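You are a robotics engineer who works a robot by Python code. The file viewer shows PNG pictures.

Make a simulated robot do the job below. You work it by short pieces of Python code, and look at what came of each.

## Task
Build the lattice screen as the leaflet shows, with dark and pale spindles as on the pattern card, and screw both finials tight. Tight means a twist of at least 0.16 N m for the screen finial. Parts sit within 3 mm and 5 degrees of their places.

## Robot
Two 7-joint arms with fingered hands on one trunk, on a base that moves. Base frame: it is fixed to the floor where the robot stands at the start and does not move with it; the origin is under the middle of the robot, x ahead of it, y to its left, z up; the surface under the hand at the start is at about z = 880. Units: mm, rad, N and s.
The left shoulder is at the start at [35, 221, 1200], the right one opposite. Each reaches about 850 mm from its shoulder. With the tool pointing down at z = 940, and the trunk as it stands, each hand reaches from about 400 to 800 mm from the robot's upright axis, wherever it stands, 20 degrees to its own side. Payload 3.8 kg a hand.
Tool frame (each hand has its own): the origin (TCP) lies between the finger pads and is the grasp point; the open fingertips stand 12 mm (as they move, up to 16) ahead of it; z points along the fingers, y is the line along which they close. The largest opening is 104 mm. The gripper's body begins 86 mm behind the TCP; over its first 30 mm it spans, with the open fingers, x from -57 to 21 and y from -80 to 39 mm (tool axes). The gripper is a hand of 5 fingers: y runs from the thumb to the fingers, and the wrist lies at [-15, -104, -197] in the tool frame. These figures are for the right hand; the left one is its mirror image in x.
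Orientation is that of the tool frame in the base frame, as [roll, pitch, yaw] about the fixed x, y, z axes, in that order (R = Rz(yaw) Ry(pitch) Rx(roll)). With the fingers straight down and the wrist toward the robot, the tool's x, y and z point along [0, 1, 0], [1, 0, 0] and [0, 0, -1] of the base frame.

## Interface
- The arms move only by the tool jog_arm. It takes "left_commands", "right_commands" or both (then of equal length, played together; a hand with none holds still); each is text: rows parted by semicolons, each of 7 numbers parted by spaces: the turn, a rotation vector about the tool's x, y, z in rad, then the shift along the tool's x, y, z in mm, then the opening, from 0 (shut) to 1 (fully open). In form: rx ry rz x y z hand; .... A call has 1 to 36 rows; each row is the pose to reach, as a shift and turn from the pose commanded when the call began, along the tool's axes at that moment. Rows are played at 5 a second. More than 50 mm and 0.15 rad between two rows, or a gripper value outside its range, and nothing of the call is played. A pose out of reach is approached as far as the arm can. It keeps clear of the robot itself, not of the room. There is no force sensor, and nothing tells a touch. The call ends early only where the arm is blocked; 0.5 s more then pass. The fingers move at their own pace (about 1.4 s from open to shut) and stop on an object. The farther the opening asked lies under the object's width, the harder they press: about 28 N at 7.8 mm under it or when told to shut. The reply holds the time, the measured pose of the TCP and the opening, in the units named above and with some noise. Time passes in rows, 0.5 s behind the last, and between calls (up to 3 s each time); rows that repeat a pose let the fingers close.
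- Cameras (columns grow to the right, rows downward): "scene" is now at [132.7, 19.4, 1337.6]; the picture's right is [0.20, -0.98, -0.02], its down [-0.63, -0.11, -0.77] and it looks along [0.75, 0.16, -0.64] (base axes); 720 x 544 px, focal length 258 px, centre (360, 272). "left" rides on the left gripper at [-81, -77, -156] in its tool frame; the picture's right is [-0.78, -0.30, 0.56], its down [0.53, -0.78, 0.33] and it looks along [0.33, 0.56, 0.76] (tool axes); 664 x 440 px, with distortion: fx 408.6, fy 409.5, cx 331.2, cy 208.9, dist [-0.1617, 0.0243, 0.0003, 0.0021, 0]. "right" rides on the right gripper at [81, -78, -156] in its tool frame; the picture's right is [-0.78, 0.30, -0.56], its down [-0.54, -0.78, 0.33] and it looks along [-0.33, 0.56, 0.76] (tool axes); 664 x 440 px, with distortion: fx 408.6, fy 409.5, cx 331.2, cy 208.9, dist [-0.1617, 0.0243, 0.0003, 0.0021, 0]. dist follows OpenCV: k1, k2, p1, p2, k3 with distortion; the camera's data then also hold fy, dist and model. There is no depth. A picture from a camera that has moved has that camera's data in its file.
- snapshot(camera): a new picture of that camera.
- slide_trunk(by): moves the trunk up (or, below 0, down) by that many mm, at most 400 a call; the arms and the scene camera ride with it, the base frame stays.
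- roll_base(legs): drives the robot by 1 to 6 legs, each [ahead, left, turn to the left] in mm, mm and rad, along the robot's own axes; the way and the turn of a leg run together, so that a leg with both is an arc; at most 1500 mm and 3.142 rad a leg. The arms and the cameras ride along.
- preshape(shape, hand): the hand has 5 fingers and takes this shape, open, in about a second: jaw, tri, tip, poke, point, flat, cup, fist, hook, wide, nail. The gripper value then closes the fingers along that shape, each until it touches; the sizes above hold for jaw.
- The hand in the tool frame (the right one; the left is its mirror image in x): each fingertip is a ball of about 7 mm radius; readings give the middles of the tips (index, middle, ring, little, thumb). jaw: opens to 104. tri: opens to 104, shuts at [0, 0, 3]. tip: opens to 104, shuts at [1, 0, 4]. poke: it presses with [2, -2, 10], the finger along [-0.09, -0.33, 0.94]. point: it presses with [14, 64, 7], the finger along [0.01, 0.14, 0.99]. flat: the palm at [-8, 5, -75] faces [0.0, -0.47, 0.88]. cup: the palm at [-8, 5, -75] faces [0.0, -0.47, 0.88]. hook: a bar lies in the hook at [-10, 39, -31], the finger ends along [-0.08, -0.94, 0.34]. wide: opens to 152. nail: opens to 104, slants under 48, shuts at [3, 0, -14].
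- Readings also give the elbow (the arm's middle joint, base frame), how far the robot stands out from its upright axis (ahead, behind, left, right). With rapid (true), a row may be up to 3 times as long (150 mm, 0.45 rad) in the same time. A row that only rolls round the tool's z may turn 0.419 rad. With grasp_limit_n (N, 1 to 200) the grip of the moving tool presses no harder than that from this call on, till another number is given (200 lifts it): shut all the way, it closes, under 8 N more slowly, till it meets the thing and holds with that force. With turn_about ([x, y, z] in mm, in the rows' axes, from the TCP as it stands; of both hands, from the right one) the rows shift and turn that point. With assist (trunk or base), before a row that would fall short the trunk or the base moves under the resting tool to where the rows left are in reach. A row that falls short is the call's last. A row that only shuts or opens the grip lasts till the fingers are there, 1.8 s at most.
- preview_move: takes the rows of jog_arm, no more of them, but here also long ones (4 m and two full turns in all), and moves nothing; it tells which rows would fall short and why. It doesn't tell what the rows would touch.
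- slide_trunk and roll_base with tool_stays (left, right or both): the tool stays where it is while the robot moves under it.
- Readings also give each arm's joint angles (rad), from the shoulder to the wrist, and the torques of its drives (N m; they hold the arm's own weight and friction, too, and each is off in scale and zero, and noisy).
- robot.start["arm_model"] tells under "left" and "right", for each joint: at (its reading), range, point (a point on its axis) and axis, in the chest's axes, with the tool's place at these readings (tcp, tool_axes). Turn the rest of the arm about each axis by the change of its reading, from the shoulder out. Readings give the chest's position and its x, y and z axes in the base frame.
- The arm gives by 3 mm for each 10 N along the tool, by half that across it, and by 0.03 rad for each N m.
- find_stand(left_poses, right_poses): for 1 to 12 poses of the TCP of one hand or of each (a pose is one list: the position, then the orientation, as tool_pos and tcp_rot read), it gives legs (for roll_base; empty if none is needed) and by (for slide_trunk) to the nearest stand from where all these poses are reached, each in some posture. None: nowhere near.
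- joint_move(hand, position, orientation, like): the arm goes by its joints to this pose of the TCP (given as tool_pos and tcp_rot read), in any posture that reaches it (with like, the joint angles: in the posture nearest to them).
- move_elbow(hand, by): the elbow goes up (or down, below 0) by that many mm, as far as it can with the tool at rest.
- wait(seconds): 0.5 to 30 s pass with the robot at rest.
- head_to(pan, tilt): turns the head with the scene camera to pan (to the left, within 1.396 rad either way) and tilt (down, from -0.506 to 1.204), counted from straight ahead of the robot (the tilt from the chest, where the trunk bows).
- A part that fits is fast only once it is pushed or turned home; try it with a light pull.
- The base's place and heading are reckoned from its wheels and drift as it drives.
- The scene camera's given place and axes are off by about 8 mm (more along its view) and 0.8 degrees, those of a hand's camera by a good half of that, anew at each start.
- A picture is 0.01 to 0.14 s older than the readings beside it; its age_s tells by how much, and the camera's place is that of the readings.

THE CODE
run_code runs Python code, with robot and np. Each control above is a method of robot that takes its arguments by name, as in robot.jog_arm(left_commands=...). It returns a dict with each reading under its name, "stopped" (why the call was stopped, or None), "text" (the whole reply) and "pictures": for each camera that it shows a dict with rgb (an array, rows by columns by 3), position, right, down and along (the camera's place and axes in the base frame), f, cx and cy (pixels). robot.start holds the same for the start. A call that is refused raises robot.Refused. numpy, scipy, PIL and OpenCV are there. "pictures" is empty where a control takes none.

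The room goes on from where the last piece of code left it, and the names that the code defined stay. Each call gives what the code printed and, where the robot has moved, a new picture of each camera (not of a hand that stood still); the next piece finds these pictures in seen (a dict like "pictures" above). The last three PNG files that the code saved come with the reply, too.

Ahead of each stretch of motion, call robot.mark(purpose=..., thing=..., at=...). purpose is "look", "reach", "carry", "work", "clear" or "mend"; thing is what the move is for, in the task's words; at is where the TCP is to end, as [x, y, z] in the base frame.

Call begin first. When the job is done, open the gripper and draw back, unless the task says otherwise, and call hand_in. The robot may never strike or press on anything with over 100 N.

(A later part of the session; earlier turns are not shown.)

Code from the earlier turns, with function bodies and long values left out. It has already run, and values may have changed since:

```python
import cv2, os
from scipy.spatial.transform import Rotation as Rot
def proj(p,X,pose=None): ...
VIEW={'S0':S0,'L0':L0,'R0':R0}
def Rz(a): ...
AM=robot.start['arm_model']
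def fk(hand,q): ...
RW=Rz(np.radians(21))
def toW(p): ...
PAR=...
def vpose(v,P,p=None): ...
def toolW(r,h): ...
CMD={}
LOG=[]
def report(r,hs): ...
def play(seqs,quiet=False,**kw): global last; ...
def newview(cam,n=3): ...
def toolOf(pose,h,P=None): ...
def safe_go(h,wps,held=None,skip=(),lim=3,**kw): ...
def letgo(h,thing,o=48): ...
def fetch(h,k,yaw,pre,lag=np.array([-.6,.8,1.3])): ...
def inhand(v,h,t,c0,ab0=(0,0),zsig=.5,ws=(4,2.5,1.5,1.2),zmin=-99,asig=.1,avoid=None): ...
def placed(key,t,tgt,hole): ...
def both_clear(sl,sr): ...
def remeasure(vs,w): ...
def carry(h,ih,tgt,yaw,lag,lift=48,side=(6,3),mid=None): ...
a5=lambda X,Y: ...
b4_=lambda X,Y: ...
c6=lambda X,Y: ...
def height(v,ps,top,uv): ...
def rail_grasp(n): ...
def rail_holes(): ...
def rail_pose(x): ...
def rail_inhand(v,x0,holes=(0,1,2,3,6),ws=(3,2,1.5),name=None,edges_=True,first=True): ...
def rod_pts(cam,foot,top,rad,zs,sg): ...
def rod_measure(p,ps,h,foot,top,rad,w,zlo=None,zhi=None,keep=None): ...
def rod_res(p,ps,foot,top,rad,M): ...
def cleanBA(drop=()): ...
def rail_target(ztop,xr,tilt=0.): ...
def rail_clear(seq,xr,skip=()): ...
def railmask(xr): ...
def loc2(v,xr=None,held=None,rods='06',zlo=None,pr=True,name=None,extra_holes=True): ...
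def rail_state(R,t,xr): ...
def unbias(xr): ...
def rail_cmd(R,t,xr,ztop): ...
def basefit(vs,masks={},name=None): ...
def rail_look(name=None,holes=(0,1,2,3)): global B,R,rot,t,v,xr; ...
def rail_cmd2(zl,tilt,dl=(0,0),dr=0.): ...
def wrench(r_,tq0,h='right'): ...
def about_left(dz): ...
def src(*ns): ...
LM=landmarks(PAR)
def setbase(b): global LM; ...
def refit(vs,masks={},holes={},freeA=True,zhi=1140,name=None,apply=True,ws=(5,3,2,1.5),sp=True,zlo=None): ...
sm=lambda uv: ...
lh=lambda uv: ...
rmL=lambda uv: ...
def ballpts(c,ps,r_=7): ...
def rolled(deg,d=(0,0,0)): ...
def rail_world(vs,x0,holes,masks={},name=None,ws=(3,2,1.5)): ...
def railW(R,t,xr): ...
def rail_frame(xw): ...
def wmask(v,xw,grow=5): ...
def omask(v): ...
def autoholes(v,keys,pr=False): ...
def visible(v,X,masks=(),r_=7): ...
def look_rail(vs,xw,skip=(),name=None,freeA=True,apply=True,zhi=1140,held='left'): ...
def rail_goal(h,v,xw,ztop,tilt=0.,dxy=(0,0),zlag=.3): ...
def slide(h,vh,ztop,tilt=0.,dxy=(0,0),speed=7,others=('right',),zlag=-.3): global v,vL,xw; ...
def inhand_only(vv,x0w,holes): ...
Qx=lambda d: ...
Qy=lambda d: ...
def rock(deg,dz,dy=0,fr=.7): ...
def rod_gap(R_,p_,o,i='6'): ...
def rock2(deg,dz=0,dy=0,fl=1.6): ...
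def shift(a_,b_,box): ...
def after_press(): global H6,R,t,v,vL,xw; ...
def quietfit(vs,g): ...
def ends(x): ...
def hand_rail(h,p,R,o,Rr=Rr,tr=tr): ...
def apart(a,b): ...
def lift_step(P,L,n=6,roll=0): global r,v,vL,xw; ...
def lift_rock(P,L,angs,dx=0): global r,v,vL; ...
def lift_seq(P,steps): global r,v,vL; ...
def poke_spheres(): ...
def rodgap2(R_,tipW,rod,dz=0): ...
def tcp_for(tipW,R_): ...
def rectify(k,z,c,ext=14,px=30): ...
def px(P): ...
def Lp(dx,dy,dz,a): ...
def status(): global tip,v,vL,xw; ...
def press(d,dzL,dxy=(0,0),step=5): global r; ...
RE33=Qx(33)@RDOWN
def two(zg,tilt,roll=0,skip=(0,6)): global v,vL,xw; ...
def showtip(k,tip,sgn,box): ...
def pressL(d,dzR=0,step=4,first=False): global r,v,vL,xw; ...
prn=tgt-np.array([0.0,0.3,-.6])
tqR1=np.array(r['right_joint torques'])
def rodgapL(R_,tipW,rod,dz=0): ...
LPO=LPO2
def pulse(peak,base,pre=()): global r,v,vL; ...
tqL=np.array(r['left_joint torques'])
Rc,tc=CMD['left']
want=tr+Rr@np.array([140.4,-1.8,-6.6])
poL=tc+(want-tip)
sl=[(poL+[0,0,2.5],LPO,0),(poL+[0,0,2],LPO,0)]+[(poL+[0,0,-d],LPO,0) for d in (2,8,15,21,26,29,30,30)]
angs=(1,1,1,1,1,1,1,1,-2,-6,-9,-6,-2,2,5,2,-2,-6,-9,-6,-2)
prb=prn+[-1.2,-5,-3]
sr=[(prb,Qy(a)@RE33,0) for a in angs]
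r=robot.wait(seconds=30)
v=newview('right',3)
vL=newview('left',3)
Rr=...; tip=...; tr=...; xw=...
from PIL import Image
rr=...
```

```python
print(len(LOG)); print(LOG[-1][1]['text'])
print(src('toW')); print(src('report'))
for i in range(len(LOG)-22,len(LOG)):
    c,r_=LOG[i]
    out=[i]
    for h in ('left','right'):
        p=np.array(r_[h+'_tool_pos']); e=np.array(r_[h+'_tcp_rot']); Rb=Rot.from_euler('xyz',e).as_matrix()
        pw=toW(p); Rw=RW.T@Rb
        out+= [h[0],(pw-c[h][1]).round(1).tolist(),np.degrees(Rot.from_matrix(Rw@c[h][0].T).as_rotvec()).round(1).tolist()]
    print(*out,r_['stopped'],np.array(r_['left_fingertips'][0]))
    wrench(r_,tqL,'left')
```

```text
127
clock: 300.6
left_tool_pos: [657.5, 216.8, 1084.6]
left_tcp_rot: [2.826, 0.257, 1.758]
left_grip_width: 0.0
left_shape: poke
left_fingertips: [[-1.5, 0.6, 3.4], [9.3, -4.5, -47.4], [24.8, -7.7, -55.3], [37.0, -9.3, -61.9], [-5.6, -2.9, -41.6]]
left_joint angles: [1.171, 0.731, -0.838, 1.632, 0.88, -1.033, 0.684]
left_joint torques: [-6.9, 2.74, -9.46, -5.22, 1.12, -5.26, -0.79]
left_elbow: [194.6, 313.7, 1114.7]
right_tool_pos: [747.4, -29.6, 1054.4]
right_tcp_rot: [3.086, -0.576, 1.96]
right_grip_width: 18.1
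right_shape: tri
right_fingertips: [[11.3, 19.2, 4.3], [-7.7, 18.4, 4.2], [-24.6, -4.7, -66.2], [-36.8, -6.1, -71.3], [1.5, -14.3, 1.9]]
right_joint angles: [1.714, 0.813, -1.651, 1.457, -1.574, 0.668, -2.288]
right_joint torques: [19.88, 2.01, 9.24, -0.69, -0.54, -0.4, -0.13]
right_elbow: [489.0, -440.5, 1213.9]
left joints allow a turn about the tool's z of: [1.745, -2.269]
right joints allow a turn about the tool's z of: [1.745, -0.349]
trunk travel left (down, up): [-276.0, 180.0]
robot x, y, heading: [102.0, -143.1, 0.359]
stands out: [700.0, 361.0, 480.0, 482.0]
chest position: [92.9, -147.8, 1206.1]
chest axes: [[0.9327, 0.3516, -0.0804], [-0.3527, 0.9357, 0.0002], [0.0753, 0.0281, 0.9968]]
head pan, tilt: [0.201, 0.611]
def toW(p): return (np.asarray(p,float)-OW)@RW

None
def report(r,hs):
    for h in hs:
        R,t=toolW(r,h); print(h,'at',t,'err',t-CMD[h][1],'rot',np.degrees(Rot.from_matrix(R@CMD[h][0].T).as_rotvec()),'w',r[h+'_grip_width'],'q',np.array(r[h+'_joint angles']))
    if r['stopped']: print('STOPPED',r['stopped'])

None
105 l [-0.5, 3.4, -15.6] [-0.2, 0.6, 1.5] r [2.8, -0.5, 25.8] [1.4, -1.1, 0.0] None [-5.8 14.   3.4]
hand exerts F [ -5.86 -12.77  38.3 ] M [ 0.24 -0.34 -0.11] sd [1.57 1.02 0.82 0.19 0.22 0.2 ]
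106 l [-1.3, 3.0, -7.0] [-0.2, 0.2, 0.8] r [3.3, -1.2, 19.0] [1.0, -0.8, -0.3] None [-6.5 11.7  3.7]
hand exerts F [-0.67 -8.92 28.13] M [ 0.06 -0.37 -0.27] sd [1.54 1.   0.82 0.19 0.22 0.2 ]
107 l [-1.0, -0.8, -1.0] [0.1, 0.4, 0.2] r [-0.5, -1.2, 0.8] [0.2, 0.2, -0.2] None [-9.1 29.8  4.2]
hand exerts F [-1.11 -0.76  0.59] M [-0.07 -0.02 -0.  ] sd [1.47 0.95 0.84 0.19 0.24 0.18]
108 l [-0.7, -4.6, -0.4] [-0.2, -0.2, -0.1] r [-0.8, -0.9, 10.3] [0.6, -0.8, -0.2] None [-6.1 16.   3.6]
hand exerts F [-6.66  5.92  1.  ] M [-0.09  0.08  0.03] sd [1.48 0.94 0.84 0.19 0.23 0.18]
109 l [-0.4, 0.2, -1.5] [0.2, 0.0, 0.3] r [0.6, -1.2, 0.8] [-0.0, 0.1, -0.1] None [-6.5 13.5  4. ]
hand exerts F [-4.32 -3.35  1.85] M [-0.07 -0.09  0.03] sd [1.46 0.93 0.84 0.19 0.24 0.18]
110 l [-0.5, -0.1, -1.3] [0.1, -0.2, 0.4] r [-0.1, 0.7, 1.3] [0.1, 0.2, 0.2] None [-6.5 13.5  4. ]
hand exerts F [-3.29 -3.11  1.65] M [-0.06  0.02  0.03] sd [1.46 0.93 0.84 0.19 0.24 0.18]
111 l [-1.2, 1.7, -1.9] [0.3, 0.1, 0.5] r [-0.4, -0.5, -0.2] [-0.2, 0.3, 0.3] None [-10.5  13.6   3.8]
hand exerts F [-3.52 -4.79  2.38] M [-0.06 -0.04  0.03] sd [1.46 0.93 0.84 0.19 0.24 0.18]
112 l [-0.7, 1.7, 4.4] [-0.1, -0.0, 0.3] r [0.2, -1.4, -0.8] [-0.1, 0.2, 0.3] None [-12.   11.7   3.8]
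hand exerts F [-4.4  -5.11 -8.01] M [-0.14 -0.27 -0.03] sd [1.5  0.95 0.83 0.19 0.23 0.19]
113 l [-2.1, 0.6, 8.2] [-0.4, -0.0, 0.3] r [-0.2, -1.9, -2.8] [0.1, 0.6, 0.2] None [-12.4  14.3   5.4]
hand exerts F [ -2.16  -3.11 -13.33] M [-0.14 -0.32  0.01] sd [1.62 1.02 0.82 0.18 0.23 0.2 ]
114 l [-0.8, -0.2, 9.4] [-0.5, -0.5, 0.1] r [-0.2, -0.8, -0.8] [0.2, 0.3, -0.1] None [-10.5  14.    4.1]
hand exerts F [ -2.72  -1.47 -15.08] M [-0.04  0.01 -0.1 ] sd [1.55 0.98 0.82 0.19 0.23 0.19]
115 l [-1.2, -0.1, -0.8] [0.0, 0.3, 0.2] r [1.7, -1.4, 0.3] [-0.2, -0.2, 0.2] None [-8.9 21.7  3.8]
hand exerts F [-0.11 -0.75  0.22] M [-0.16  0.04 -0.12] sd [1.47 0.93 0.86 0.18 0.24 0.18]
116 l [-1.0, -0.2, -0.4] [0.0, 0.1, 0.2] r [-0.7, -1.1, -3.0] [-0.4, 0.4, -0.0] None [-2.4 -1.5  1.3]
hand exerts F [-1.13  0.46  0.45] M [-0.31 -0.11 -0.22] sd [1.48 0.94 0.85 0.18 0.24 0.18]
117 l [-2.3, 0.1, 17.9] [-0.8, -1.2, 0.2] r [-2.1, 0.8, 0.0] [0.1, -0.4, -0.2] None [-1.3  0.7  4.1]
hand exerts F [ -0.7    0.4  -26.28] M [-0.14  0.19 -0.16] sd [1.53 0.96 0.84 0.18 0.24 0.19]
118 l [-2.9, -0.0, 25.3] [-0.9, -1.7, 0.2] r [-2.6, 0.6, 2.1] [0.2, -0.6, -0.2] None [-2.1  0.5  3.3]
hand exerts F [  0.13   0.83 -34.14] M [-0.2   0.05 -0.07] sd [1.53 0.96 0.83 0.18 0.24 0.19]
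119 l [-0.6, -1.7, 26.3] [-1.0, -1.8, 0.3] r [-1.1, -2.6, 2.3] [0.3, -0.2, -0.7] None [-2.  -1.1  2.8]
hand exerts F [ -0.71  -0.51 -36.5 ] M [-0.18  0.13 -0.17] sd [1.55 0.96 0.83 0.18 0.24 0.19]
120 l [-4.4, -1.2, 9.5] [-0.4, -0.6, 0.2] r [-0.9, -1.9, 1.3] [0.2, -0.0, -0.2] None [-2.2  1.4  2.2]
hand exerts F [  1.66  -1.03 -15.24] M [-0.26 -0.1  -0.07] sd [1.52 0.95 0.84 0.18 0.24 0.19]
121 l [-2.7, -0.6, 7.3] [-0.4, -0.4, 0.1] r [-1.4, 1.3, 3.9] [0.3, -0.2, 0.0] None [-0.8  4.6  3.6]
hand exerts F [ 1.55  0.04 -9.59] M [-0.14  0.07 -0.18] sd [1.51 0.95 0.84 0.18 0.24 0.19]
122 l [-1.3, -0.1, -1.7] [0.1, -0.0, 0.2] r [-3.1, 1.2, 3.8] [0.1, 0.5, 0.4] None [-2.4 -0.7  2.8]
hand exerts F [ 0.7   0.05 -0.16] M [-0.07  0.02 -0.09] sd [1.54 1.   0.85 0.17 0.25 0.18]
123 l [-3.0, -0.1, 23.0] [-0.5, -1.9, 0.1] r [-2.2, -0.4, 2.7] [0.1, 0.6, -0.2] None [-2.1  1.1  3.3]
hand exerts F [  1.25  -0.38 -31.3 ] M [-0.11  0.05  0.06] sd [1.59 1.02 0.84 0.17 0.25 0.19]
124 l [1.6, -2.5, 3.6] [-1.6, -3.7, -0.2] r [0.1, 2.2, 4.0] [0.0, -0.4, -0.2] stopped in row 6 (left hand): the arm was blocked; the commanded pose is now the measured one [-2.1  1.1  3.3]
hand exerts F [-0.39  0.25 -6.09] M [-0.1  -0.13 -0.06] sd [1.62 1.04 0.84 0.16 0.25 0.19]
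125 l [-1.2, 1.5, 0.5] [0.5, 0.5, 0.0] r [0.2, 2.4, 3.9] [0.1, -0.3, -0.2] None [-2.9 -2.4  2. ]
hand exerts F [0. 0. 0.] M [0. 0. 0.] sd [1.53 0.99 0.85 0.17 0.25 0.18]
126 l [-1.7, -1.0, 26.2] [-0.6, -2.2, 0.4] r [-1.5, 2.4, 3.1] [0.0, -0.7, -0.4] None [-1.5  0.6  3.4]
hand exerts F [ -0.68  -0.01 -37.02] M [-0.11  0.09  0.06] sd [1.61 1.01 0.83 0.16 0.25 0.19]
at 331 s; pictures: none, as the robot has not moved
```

```python
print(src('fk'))
for i,(c,r_) in enumerate(LOG):
    if r_['stopped']:
        print(i,r_['stopped']); 
        for j in (i-1,i):
            print('   ',{h:LOG[j][0][h][1].round(1).tolist() for h in LOG[j][0]},{h:toolW(LOG[j][1],h)[1].round(1).tolist() for h in ('left','right')})
print(robot.start['arm_model']['left'])
for i in range(70,len(LOG)):
    c,r_=LOG[i]; out=[i,r_['clock']]
    for h in ('left','right'):
        R_,t_=toolW(r_,h); out+=[h[0],r_[h+'_shape'],(t_-c[h][1]).round(1).tolist(),np.array(r_[h+'_joint torques']).round(1).tolist()]
    print(*out)
```

```text
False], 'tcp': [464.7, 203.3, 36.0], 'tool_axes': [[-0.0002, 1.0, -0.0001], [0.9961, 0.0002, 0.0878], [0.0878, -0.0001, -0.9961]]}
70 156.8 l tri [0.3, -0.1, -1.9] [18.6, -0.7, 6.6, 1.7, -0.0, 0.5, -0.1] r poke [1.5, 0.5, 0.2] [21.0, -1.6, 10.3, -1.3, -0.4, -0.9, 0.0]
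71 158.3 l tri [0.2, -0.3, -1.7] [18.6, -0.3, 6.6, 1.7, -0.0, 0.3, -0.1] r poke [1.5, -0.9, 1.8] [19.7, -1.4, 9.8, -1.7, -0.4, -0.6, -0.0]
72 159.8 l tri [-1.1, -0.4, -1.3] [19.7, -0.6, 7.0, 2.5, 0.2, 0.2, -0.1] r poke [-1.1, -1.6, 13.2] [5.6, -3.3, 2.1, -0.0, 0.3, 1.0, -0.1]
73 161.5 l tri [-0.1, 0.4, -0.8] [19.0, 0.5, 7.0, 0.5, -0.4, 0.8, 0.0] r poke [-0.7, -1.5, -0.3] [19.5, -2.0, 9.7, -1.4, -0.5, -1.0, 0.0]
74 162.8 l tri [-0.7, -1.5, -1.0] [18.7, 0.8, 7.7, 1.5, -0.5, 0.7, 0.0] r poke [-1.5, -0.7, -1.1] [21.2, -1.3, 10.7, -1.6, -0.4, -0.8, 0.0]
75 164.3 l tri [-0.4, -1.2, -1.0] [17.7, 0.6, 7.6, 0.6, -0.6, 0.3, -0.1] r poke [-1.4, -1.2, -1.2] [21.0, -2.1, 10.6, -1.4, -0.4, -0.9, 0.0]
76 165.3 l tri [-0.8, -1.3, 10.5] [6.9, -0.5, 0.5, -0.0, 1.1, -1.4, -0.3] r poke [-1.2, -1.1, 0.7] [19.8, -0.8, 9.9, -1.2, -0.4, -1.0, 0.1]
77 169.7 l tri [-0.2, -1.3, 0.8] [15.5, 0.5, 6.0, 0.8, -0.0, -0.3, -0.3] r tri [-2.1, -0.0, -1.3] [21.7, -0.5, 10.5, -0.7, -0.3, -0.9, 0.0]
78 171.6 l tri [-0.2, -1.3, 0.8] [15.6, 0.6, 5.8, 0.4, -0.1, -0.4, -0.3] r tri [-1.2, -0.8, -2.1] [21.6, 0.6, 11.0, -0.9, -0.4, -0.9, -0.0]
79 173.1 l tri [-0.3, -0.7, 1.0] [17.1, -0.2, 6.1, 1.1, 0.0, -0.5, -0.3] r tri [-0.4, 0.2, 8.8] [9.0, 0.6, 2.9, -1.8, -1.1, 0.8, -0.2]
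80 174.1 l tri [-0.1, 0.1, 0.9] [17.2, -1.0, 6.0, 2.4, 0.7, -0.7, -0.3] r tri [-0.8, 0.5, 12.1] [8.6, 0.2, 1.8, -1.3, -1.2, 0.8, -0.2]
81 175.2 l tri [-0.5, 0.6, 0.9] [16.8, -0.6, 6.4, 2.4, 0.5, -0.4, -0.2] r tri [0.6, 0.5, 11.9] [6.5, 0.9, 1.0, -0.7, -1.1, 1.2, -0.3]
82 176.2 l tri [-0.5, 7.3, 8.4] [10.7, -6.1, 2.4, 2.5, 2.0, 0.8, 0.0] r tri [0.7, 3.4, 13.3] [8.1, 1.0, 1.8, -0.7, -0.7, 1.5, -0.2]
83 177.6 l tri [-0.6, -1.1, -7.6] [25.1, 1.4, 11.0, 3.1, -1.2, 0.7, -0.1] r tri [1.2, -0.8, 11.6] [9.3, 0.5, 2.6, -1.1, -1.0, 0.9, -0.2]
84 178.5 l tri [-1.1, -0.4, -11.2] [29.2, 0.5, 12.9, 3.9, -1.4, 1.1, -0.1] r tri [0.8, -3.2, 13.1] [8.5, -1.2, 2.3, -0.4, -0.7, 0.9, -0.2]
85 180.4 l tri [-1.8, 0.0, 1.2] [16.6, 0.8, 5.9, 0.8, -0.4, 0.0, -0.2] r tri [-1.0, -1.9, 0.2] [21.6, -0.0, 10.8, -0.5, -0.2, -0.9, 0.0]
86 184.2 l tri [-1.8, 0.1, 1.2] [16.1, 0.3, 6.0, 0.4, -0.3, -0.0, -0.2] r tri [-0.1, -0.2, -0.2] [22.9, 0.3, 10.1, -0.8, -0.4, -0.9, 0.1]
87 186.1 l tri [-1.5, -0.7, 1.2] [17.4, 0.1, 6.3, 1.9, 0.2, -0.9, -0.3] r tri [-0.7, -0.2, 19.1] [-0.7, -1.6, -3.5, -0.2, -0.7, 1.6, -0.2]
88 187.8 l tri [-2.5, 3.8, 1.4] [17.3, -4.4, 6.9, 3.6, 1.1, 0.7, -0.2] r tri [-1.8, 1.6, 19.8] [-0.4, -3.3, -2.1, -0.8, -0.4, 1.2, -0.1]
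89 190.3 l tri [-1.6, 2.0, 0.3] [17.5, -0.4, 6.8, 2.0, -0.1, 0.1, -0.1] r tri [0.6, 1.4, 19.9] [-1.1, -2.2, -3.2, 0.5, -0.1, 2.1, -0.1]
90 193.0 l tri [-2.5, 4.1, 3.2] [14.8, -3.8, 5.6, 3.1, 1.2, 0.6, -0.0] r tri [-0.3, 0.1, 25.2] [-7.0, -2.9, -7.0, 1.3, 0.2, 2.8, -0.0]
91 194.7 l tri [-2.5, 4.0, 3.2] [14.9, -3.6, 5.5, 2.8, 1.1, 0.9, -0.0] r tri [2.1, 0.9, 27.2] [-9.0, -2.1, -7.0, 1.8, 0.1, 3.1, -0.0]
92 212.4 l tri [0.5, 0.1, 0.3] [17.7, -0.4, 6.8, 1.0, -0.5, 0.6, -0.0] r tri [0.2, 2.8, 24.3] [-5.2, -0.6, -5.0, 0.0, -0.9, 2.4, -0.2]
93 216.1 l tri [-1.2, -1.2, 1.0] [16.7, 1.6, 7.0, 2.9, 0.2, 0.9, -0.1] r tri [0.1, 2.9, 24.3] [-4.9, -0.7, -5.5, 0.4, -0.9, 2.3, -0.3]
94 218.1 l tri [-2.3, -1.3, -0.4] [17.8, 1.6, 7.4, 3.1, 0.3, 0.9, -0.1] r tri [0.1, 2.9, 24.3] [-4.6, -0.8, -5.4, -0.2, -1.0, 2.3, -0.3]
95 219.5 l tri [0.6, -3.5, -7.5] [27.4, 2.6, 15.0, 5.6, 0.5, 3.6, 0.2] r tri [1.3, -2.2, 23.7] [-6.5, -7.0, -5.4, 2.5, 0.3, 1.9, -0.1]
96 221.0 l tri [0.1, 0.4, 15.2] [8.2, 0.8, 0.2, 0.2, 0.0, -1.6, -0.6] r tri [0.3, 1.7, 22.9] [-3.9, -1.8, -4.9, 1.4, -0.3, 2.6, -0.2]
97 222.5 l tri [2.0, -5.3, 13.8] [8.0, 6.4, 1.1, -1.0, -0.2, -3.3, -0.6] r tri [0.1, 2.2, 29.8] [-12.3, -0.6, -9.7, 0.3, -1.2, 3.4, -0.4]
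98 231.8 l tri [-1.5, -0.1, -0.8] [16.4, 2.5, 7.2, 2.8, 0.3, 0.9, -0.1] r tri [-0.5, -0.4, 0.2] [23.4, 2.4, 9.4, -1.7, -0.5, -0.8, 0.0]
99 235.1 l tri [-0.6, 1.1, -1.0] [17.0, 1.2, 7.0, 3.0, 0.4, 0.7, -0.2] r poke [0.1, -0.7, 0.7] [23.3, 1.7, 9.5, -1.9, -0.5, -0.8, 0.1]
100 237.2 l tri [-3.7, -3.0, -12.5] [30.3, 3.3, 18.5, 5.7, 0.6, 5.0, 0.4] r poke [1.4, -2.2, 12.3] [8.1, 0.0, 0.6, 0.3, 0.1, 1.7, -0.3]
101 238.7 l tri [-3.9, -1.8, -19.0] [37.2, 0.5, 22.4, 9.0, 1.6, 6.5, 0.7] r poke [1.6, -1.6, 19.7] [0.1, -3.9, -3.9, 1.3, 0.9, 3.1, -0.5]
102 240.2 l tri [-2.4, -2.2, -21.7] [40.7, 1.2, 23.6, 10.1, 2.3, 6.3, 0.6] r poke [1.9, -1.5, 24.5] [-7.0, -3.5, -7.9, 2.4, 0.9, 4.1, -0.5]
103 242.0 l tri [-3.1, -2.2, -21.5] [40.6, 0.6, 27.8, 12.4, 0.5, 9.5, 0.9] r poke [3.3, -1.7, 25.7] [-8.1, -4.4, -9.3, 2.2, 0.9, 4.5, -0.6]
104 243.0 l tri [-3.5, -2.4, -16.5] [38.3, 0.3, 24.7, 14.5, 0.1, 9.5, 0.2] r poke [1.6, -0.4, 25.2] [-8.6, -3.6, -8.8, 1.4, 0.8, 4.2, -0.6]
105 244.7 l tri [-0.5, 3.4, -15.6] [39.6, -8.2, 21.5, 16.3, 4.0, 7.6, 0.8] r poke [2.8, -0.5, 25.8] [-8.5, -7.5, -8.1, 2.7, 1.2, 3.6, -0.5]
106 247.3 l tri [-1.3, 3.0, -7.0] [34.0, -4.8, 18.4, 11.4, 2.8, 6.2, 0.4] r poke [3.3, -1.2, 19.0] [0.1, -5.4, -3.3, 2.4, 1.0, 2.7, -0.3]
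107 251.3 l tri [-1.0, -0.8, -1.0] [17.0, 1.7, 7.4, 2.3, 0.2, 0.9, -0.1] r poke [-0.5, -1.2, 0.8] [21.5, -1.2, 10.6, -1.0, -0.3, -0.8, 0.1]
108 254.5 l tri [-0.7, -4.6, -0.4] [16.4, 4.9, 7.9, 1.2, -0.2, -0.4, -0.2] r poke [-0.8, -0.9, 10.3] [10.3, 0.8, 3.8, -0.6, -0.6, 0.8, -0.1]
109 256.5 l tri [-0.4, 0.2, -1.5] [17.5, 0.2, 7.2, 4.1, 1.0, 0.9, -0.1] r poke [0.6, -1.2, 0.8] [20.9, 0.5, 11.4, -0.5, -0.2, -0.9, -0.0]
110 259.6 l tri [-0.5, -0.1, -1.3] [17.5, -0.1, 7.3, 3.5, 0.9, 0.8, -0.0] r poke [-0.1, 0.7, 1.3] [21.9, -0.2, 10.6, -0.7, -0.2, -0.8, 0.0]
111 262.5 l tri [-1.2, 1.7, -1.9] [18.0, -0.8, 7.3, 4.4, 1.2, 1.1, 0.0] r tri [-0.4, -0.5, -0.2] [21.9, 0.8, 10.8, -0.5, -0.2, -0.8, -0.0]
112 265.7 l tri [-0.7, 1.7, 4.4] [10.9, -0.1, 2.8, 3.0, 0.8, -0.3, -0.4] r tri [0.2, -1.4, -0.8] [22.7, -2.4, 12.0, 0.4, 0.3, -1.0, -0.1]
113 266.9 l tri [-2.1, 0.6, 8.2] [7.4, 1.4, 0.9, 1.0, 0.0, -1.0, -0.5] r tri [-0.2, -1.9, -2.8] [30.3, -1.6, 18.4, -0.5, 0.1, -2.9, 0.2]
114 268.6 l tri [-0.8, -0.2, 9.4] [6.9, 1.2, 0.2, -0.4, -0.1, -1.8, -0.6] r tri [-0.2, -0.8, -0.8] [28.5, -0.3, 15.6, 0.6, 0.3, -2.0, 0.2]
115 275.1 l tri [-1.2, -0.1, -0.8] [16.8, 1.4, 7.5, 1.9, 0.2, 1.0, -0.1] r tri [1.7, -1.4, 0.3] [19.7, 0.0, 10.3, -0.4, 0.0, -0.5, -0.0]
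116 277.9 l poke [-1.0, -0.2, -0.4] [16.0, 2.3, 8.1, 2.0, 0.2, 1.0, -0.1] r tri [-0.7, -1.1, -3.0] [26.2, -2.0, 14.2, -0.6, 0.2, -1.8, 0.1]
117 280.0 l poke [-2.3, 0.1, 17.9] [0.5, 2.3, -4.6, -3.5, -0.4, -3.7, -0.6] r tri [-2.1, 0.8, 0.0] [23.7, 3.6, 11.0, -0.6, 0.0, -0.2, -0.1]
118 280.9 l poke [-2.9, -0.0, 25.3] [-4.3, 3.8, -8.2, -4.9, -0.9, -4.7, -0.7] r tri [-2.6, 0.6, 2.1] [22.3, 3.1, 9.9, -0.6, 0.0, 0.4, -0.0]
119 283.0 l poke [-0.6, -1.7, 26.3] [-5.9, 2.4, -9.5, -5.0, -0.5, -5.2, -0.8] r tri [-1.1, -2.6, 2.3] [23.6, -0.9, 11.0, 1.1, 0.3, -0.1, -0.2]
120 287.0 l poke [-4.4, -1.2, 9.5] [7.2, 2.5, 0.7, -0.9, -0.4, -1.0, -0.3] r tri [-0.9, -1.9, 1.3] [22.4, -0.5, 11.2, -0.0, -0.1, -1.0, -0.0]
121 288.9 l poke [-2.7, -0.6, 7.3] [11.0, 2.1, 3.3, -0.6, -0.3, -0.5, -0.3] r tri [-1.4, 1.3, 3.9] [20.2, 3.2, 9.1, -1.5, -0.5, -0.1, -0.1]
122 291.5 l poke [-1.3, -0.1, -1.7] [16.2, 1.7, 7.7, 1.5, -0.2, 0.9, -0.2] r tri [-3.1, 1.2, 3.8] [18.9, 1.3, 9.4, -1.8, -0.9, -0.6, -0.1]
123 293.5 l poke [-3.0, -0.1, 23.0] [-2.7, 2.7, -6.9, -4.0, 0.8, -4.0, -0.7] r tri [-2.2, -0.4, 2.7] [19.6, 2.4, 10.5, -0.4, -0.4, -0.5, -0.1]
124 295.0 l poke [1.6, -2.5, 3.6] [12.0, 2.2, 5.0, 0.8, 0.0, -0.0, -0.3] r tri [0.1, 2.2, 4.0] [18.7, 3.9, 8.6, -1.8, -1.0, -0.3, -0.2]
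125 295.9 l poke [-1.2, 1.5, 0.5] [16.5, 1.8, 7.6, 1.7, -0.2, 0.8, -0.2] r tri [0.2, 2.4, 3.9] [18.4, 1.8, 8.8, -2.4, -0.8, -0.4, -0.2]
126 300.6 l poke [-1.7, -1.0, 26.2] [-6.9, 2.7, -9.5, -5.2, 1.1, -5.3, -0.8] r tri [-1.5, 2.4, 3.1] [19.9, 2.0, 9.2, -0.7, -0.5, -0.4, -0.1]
at 331 s; pictures: none, as the robot has not moved
```

```python
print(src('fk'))
for i,(c,r_) in enumerate(LOG):
    if r_['stopped']:
        print(i,r_['stopped']); 
        for j in (i-1,i):
            print('   ',{h:LOG[j][0][h][1].round(1).tolist() for h in LOG[j][0]},{h:toolW(LOG[j][1],h)[1].round(1).tolist() for h in ('left','right')})
for j in robot.start['arm_model']['left']['joints'] if 'joints' in robot.start['arm_model']['left'] else robot.start['arm_model']['left'].items(): print(j)
rowsA=[];rowsb=[];info=[]
def add(i,i0,h):
    c,r_=LOG[i]; c0,r0=LOG[i0]
    R_,t_,pts,ax=fk(h,r_[h+'_joint angles']); Ca_=np.array(r_['chest axes']); M=RW.T@Ca_.T
    J=np.r_[M@np.cross(ax,t_-pts).T,M@ax.T*300]
    dt=np.array(r_[h+'_joint torques'])-np.array(r0[h+'_joint torques'])
    def err(c,r_):
        R,t=toolW(r_,h); return np.r_[t-c[h][1],Rot.from_matrix(R@c[h][0].T).as_rotvec()*300]
    e=err(c,r_)-err(c0,r0); rowsA.append(-J*dt); rowsb.append(e); info.append((i,h))
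for i in (117,118,119,123,126): add(i,122,'left')
for i in (113,114): add(i,115,'left')
for i in (101,102,103,104,105): add(i,107,'right')
for i in (87,89,90,91,92,97): add(i,86,'right')
from scipy.optimize import nnls
A=np.vstack(rowsA); b=np.concatenate(rowsb); cj,res=nnls(A,b); print('k',1/np.maximum(cj,1e-6),res/np.sqrt(len(b)))
for a_,b_,n in zip(rowsA,rowsb,info): print(n,b_.round(1),(a_@cj).round(1))
```

```text
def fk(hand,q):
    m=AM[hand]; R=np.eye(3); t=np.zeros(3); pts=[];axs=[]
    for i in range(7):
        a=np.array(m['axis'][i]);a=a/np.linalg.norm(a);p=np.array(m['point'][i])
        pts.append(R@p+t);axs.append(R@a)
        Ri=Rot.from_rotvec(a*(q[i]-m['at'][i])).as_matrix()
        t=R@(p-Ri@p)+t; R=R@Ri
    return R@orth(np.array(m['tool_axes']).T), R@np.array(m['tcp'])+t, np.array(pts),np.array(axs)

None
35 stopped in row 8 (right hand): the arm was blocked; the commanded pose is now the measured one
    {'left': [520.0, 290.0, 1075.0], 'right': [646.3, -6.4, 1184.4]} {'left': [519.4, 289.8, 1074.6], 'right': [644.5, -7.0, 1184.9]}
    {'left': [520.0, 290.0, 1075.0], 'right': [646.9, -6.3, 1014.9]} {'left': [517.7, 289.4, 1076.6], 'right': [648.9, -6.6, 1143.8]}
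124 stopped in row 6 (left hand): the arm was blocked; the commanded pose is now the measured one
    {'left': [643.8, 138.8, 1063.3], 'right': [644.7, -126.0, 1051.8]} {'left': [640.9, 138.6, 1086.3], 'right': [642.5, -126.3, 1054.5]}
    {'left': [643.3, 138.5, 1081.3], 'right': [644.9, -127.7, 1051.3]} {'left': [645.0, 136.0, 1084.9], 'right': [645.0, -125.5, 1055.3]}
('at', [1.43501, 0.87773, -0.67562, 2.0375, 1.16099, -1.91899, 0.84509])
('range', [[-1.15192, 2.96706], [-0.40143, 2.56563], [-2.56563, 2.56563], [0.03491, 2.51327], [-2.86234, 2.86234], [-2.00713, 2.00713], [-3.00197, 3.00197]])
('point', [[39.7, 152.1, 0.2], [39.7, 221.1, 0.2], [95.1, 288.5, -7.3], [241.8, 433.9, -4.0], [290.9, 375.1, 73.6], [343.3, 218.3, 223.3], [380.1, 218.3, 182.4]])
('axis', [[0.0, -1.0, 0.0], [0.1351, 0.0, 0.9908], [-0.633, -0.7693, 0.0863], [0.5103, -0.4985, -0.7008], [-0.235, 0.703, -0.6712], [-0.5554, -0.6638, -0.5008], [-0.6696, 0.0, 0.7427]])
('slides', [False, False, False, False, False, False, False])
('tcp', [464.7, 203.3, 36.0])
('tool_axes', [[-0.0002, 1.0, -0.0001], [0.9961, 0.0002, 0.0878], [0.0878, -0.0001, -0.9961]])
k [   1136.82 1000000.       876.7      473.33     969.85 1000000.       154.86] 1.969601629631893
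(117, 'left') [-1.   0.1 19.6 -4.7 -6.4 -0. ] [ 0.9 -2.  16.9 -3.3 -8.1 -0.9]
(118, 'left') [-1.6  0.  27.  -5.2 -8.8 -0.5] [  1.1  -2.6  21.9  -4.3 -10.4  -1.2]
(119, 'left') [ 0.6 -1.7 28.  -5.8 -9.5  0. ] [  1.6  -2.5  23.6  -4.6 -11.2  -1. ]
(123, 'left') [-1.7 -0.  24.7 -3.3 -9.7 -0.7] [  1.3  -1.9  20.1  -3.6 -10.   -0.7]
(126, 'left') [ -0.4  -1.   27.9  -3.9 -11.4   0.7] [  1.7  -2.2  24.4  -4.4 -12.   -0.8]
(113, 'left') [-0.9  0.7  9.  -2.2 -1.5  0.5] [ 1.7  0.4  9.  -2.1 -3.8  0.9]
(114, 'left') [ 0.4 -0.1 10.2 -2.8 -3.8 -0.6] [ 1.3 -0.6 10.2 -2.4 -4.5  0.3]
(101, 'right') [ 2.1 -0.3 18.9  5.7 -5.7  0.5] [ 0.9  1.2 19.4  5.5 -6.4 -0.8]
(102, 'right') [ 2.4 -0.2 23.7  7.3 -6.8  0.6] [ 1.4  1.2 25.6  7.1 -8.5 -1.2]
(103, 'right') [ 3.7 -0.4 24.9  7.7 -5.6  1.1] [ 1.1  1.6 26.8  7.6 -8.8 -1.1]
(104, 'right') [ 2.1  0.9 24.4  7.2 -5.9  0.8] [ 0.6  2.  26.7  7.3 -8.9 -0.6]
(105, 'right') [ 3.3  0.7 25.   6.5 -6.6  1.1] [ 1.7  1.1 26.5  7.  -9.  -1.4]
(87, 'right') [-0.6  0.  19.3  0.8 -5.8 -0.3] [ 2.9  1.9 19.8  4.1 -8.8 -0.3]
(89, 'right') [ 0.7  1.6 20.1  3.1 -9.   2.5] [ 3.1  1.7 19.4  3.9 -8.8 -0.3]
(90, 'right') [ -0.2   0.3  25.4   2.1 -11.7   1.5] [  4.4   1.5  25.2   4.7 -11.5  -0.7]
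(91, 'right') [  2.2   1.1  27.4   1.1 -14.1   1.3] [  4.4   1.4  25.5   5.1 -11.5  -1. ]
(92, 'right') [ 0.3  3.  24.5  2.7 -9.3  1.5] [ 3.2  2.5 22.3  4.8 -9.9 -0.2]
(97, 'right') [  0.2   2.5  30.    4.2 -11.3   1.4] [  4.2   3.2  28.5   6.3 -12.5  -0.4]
at 331 s; pictures: none, as the robot has not moved
```

```python
from scipy.optimize import least_squares
r=LOG[-1][1]; Ca=np.array(r['chest axes']); Cp=np.array(r['chest position']); Mcw=RW.T@Ca.T
kj=np.array([1000,1000,780,450,400,400,155.])
def fkW(h,q):
    R_,t_,pts,ax=fk(h,q); return Mcw@R_, toW(Ca.T@t_+Cp), np.array([toW(Ca.T@p+Cp) for p in pts]), ax@Mcw.T
def comp(h,q):
    R_,t_,pts,ax=fkW(h,q); J=np.cross(ax,t_-pts).T/1000; return J@np.diag(1/kj)@J.T*1000,J
q0=np.array(r['left_joint angles']); R0,t0,pts,ax=fkW('left',q0); print(t0,pts[[1,3,5]])
C,J=comp('left',q0); print(C,J[2]); print(comp('right',r['right_joint angles'])[0])
rng=np.array(AM['left']['range'])
def ik(h,R,t,ez,q):
    def f(q):
        R_,t_,pts,ax=fkW(h,q); return np.r_[t_-t,Rot.from_matrix(R_@R.T).as_rotvec()*300,(pts[3][2]-ez)*.05]
    s=least_squares(f,np.clip(q,rng[:,0]+.02,rng[:,1]-.02),bounds=(rng[:,0],rng[:,1])); return s.x,np.abs(s.fun[:6]).max()
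for nm,R in (('LPO',R0),('Qy+13',Qy(13)@R0),('Qy+25',Qy(25)@R0),('yaw-25',Rz(np.radians(-25))@R0 if True else 0),('yaw+25',Rz(np.radians(25))@R0)):
    q=q0.copy()
    for ez in (1000,1050,1114,1170,1230,1290,1350):
        q,e=ik('left',R,t0,ez,q); C,J=comp('left',q); print(nm,ez,fkW('left',q)[2][3].round(0),'err %.1f'%e,'kz %.2f'%(1/C[2,2]),'k fixed xy %.2f'%np.linalg.inv(C)[2,2],J[2].round(2),q.round(2))
```

```text
[ 647.03  137.32 1084.47] [[  30.75  219.72 1203.15]
 [ 246.85  396.99 1113.6 ]
 [ 498.57  219.55 1230.22]]
[[ 0.19  0.24  0.09]
 [ 0.24  0.76 -0.13]
 [ 0.09 -0.13  0.8 ]] [ 0.62 -0.04  0.46  0.19 -0.03  0.16  0.02]
[[ 0.3  -0.3   0.22]
 [-0.3   0.79  0.11]
 [ 0.22  0.11  0.79]]
LPO 1000 [ 253.  220. 1011.] err 0.0 kz 1.24 k fixed xy 1.33 [ 0.62 -0.06  0.06  0.39  0.06  0.16  0.02] [ 0.84  0.    0.    1.63  0.3  -1.44  0.07]
LPO 1050 [ 251.  340. 1050.] err 0.0 kz 1.22 k fixed xy 1.41 [ 0.62 -0.05  0.33  0.31 -0.    0.17  0.02] [ 0.94  0.47 -0.43  1.63  0.67 -1.24  0.46]
LPO 1114 [ 247.  397. 1114.] err 0.0 kz 1.24 k fixed xy 1.61 [ 0.62 -0.04  0.46  0.19 -0.03  0.16  0.02] [ 1.17  0.73 -0.84  1.63  0.88 -1.03  0.69]
LPO 1170 [ 244.  419. 1170.] err 0.0 kz 1.26 k fixed xy 1.85 [ 0.62 -0.02  0.51  0.07 -0.04  0.15  0.02] [ 1.45  0.85 -1.23  1.63  1.01 -0.87  0.83]
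LPO 1230 [ 240.  424. 1230.] err 0.0 kz 1.26 k fixed xy 2.26 [ 0.62  0.01  0.52 -0.05 -0.04  0.14  0.02] [ 1.8   0.87 -1.68  1.63  1.13 -0.69  0.97]
LPO 1290 [ 237.  410. 1290.] err 0.0 kz 1.26 k fixed xy 2.97 [ 0.62  0.04  0.49 -0.16 -0.03  0.13  0.02] [ 2.12  0.8  -2.12  1.63  1.23 -0.5   1.11]
LPO 1350 [ 233.  373. 1350.] err 0.0 kz 1.25 k fixed xy 3.95 [ 0.62  0.05  0.4  -0.28 -0.02  0.1   0.02] [ 2.38  0.62 -2.51  1.63  1.3  -0.27  1.31]
Qy+13 1000 [ 281.  220. 1050.] err 0.1 kz 1.36 k fixed xy 1.58 [ 0.62 -0.05  0.07  0.37  0.06  0.12  0.02] [ 1.    0.    0.    1.43  0.3  -1.62  0.12]
Qy+13 1050 [ 281.  220. 1050.] err 0.0 kz 1.36 k fixed xy 1.58 [ 0.62 -0.05  0.07  0.37  0.06  0.12  0.02] [ 1.    0.    0.    1.43  0.3  -1.62  0.12]
Qy+13 1114 [ 274.  357. 1114.] err 0.0 kz 1.36 k fixed xy 1.72 [ 0.62 -0.03  0.39  0.22  0.01  0.14  0.02] [ 1.21  0.56 -0.71  1.43  0.95 -1.31  0.55]
Qy+13 1170 [ 268.  390. 1170.] err 0.0 kz 1.38 k fixed xy 1.92 [ 0.62 -0.02  0.46  0.1  -0.    0.14  0.02] [ 1.46  0.71 -1.12  1.43  1.19 -1.11  0.67]
Qy+13 1230 [ 261.  400. 1230.] err 0.0 kz 1.37 k fixed xy 2.24 [ 0.62  0.01  0.48 -0.03 -0.01  0.14  0.02] [ 1.77  0.77 -1.58  1.43  1.43 -0.9   0.73]
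Qy+13 1290 [ 254.  389. 1290.] err 0.0 kz 1.33 k fixed xy 2.75 [ 0.62  0.03  0.46 -0.16  0.    0.14  0.02] [ 2.08  0.71 -2.04  1.43  1.7  -0.69  0.73]
Qy+13 1350 [ 248.  352. 1350.] err 0.0 kz 1.26 k fixed xy 3.42 [ 0.62  0.05  0.37 -0.29  0.02  0.14  0.02] [ 2.34  0.54 -2.48  1.43  2.14 -0.46  0.58]
Qy+25 1000 [ 303.  220. 1092.] err 0.2 kz 1.47 k fixed xy 1.79 [ 0.62 -0.04  0.07  0.34  0.06  0.09  0.02] [ 1.16  0.    0.    1.18  0.3  -1.74  0.16]
Qy+25 1050 [ 303.  220. 1093.] err 0.1 kz 1.47 k fixed xy 1.79 [ 0.62 -0.04  0.07  0.34  0.06  0.09  0.02] [ 1.16  0.    0.    1.18  0.3  -1.74  0.16]
Qy+25 1114 [ 300.  143. 1114.] err 0.0 kz 1.60 k fixed xy 1.98 [ 0.62 -0.03 -0.12  0.3   0.08  0.06  0.02] [ 1.24 -0.3   0.46  1.18 -0.22 -1.75 -0.13]
Qy+25 1170 [ 297.  120. 1131.] err 0.1 kz 1.68 k fixed xy 2.09 [ 0.62 -0.03 -0.17  0.26  0.09  0.05  0.02] [ 1.3  -0.4   0.64  1.18 -0.4  -1.72 -0.23]
Qy+25 1230 [ 298.  120. 1132.] err 0.3 kz 1.68 k fixed xy 2.09 [ 0.62 -0.03 -0.17  0.26  0.09  0.05  0.02] [ 1.3  -0.4   0.64  1.18 -0.4  -1.72 -0.23]
Qy+25 1290 [ 298.  120. 1132.] err 0.4 kz 1.68 k fixed xy 2.09 [ 0.62 -0.03 -0.17  0.26  0.09  0.05  0.02] [ 1.31 -0.4   0.65  1.17 -0.4  -1.72 -0.23]
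Qy+25 1350 [ 298.  120. 1132.] err 0.6 kz 1.68 k fixed xy 2.09 [ 0.62 -0.03 -0.17  0.26  0.09  0.05  0.02] [ 1.31 -0.4   0.65  1.17 -0.4  -1.71 -0.23]
yaw-25 1000 [ 276.  246. 1045.] err 0.1 kz 1.32 k fixed xy 1.47 [ 0.62 -0.05  0.12  0.36  0.11  0.13  0.02] [ 0.98  0.09  0.07  1.36  0.71 -1.52 -0.34]
yaw-25 1050 [ 272.  287. 1050.] err 0.0 kz 1.28 k fixed xy 1.44 [ 0.62 -0.05  0.21  0.34  0.1   0.14  0.02] [ 0.98  0.25 -0.12  1.36  0.9  -1.41 -0.24]
yaw-25 1114 [ 258.  382. 1114.] err 0.0 kz 1.27 k fixed xy 1.57 [ 0.62 -0.04  0.43  0.2   0.08  0.15  0.02] [ 1.19  0.66 -0.73  1.36  1.4  -1.05 -0.07]
yaw-25 1170 [ 253.  409. 1170.] err 0.0 kz 1.28 k fixed xy 1.77 [ 0.62 -0.02  0.5   0.08  0.07  0.15  0.02] [ 1.45  0.8  -1.19  1.36  1.7  -0.83 -0.06]
yaw-25 1230 [ 249.  414. 1230.] err 0.0 kz 1.28 k fixed xy 2.10 [ 0.62  0.01  0.51 -0.05  0.07  0.14  0.02] [ 1.79  0.83 -1.7   1.36  2.05 -0.63 -0.16]
yaw-25 1290 [ 248.  397. 1290.] err 0.0 kz 1.28 k fixed xy 2.57 [ 0.62  0.03  0.47 -0.18  0.07  0.11  0.02] [ 2.11  0.74 -2.21  1.36  2.59 -0.47 -0.44]
yaw-25 1350 [ 248.  386. 1311.] err 0.1 kz 1.29 k fixed xy 2.73 [ 0.62  0.04  0.44 -0.22  0.08  0.09  0.02] [ 2.2   0.68 -2.37  1.36  2.86 -0.43 -0.61]
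yaw+25 1000 [ 243.  186. 1003.] err 0.0 kz 1.21 k fixed xy 1.28 [ 0.62 -0.06 -0.01  0.41 -0.01  0.17  0.02] [ 0.79 -0.1  -0.11  1.71 -0.2  -1.45  0.47]
yaw+25 1050 [ 261.  319. 1050.] err 0.0 kz 1.27 k fixed xy 1.46 [ 0.62 -0.05  0.3   0.31 -0.09  0.14  0.02] [ 0.97  0.41 -0.57  1.71  0.23 -1.44  0.95]
yaw+25 1114 [ 265.  372. 1114.] err 0.0 kz 1.32 k fixed xy 1.69 [ 0.62 -0.03  0.42  0.19 -0.12  0.11  0.02] [ 1.22  0.63 -0.93  1.71  0.46 -1.35  1.22]
yaw+25 1170 [ 265.  393. 1170.] err 0.0 kz 1.35 k fixed xy 1.94 [ 0.62 -0.01  0.47  0.08 -0.13  0.09  0.02] [ 1.47  0.74 -1.27  1.71  0.61 -1.25  1.4 ]
yaw+25 1230 [ 262.  398. 1230.] err 0.0 kz 1.36 k fixed xy 2.30 [ 0.62  0.01  0.48 -0.04 -0.13  0.07  0.02] [ 1.78  0.76 -1.65  1.7   0.75 -1.12  1.57]
yaw+25 1290 [ 257.  386. 1290.] err 0.0 kz 1.34 k fixed xy 2.83 [ 0.62  0.03  0.45 -0.16 -0.12  0.04  0.02] [ 2.07  0.7  -2.03  1.7   0.87 -0.97  1.73]
yaw+25 1350 [ 248.  352. 1350.] err 0.0 kz 1.31 k fixed xy 3.57 [ 0.62  0.05  0.37 -0.28 -0.1   0.01  0.02] [ 2.33  0.54 -2.38  1.7   0.98 -0.78  1.91]
at 331 s; pictures: none, as the robot has not moved
```

```python
for i in range(116,127):
    c,r_=LOG[i]; R_,t_=toolW(r_,'left'); tip=t_+R_@np.array(r_['left_fingertips'][0]); R2,t2=toolW(r_,'right')
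    print(i,'cmd',c['left'][1].round(1),'tcp',t_.round(1),'tip',tip.round(1),np.array(r_['left_joint torques'])-np.array(LOG[122][1]['left_joint torques']),'| R roll cmd',np.degrees(Rot.from_matrix(c['right'][0]@RE33.T).as_rotvec()).round(1),np.array(r_['right_fingertips'])[[0,1,4]].round(0).tolist())
v=newview('right',6); vL=newview('left',6)
xw=look_rail([v,vL],np.r_[LM['b3'][:2],1068.5,np.radians([3.6,3,0])],skip=(0,6),held=None); print(ends(xw))
Rr,tr=rail_frame(xw)
def holecrop(k,s,fn,w=22):
    ps=vpose(k,PAR); c=proj(VIEW[k],np.atleast_2d(tr+Rr@np.array([s,0,0.])),ps)[0]; u0,v0=int(c[0])-w,int(c[1])-w
    im=cv2.resize(VIEW[k]['rgb'][v0:v0+2*w,u0:u0+2*w],None,fx=20,fy=20,interpolation=cv2.INTER_CUBIC); im=(255*(im/255.)**.7).astype(np.uint8).copy()
    px=lambda P:((proj(VIEW[k],np.atleast_2d(P),ps)-[u0,v0]+.5)*20).round().astype(np.int32)
    a=np.radians(np.arange(0,361,10)); cv2.polylines(im,[px(np.c_[s+4.8*np.cos(a),4.8*np.sin(a),0*a]@Rr.T+tr)],False,(0,255,0),1)
    for d,nm in (([9,0,0],'+s'),([0,9,0],'+t')):
        p=px(tr+Rr@(np.array([s,0,0.])+d))[0]; cv2.putText(im,nm,(int(p[0]),int(p[1])),0,.8,(255,255,255),2)
    Image.fromarray(im).save(fn)
print(Rr.round(2))
holecrop(vL,128,'a.png'); holecrop(v,-128,'b.png')
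```

```text
116 cmd [ 652.8  138.5 1097.4] tcp [ 651.8  138.3 1097. ] tip [ 649.6  136.4 1095.9] [-0.14  0.63  0.35  0.53  0.41  0.11  0.02] | R roll cmd [0. 0. 0.] [[11.0, 14.0, 4.0], [-11.0, 14.0, 4.0], [1.0, -15.0, 2.0]]
117 cmd [ 652.6  139.8 1067.4] tcp [ 650.3  139.8 1085.3] tip [ 651.1  137.2 1081.9] [-15.72   0.67 -12.3   -4.94  -0.27  -4.57  -0.43] | R roll cmd [-0.  9.  0.] [[8.0, 14.0, 4.0], [-10.0, 14.0, 4.0], [-1.0, -15.0, 4.0]]
118 cmd [ 652.6  139.8 1060.4] tcp [ 649.7  139.7 1085.7] tip [ 649.9  136.7 1083.2] [-20.48   2.12 -15.86  -6.39  -0.7   -5.63  -0.56] | R roll cmd [-0.  9.  0.] [[6.0, 14.0, 4.0], [-9.0, 15.0, 5.0], [-0.0, -15.0, 3.0]]
119 cmd [ 652.6  139.8 1058.4] tcp [ 652.   138.  1084.7] tip [ 650.7  135.8 1082.2] [-22.07   0.78 -17.18  -6.48  -0.36  -6.12  -0.6 ] | R roll cmd [-0.  8.  0.] [[16.0, 12.0, 4.0], [-6.0, 14.0, 3.0], [-0.0, -17.0, 2.0]]
120 cmd [ 652.6  139.8 1074.4] tcp [ 648.2  138.6 1083.9] tip [ 648.9  135.5 1082.7] [-9.01  0.83 -6.99 -2.36 -0.18 -1.95 -0.18] | R roll cmd [-0.  2.  0.] [[10.0, 18.0, 4.0], [-8.0, 18.0, 3.0], [0.0, -14.0, 3.0]]
121 cmd [ 651.6  139.5 1078.4] tcp [ 648.9  138.9 1085.7] tip [ 653.2  135.5 1083.7] [-5.18  0.42 -4.42 -2.05 -0.15 -1.4  -0.18] | R roll cmd [-0.  5.  0.] [[9.0, 18.0, 4.0], [-8.0, 18.0, 3.0], [-0.0, -15.0, 3.0]]
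122 cmd [ 641.3  139.8 1090. ] tcp [ 640.1  139.7 1088.3] tip [ 639.6  136.7 1086.1] [0. 0. 0. 0. 0. 0. 0.] | R roll cmd [-0. -5. -0.] [[9.0, 18.0, 4.0], [-8.0, 17.0, 4.0], [1.0, -15.0, 3.0]]
123 cmd [ 643.8  138.8 1063.3] tcp [ 640.9  138.6 1086.3] tip [ 642.4  135.6 1084.1] [-18.91   1.02 -14.6   -5.48   0.98  -4.92  -0.5 ] | R roll cmd [  0. -10.   0.] [[9.0, 21.0, 4.0], [-9.0, 18.0, 4.0], [2.0, -14.0, 2.0]]
124 cmd [ 643.3  138.5 1081.3] tcp [ 645.   136.  1084.9] tip [ 646.5  132.9 1082.8] [-4.24  0.56 -2.68 -0.65  0.18 -0.95 -0.13] | R roll cmd [0. 1. 0.] [[9.0, 17.0, 3.0], [-8.0, 17.0, 4.0], [0.0, -17.0, 3.0]]
125 cmd [ 643.5  137.5 1089.9] tcp [ 642.3  139.  1090.4] tip [ 639.9  135.9 1088.6] [ 0.31  0.08 -0.16  0.22 -0.04 -0.09  0.  ] | R roll cmd [0. 1. 0.] [[9.0, 17.0, 3.0], [-8.0, 17.0, 4.0], [0.0, -16.0, 2.0]]
126 cmd [ 649.3  138.  1058.4] tcp [ 647.6  136.9 1084.6] tip [ 648.8  134.4 1082. ] [-23.09   1.07 -17.17  -6.7    1.29  -6.17  -0.63] | R roll cmd [-0. -2. -0.] [[11.0, 19.0, 4.0], [-8.0, 18.0, 4.0], [2.0, -14.0, 2.0]]
base [646.33  -4.55] -90.71 change [0. 0.] -0.0 sd [0.37 0.29] 0.09 | A [578.69  79.68] -90.11
   R92 [ 0.04 -0.01 -0.04] [ 0.53 -0.36 -0.41] [('0', 43, 0.11), ('6', 15, 0.06)]
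   L79 [ 0.03 -0.04 -0.  ] [-0.65 -0.27  0.53] [('0', 69, 0.11)]
   holes {'R92': (['A2', 'A3', 'A4', 'A5', 'A6', 'C1'], [2, 3, 4, 5]), 'L79': ([], [1, 2, 3])}
['R92', 'L79'] rail top [ 647.52   -5.43 1068.29] rot [3.75 3.6  0.33] sd [0.05 0.05 0.07] [0.1  0.13 0.07] 
   mouths: left [  -0.55    0.16 -124.71] right [   0.4     0.69 -141.3 ] hole px [ 0.2 -0.   0.1  0.   0.1 -0.1  0.1 -0.1  0.1 -0.2 -0.2 -0.  -0.5  0.2]
   right tool [ 644.31 -126.06 1054.2 ] -cmd [-0.38  1.62  2.87] rot-cmd [-0.01 -0.69 -0.38]
   left tool [ 645.94  136.39 1084.95] -cmd [-3.34 -1.56 26.52] rot-cmd [-0.64 -2.36  0.29]
top z L 1076.6 R 1060.0 tilt 3.75 roll 3.60 yaw 0.33 centre [647.52  -5.43]
[[ 0.01  1.   -0.06]
 [ 1.   -0.    0.07]
 [ 0.06 -0.06 -1.  ]]
at 331 s; pictures: a.png, b.png
```

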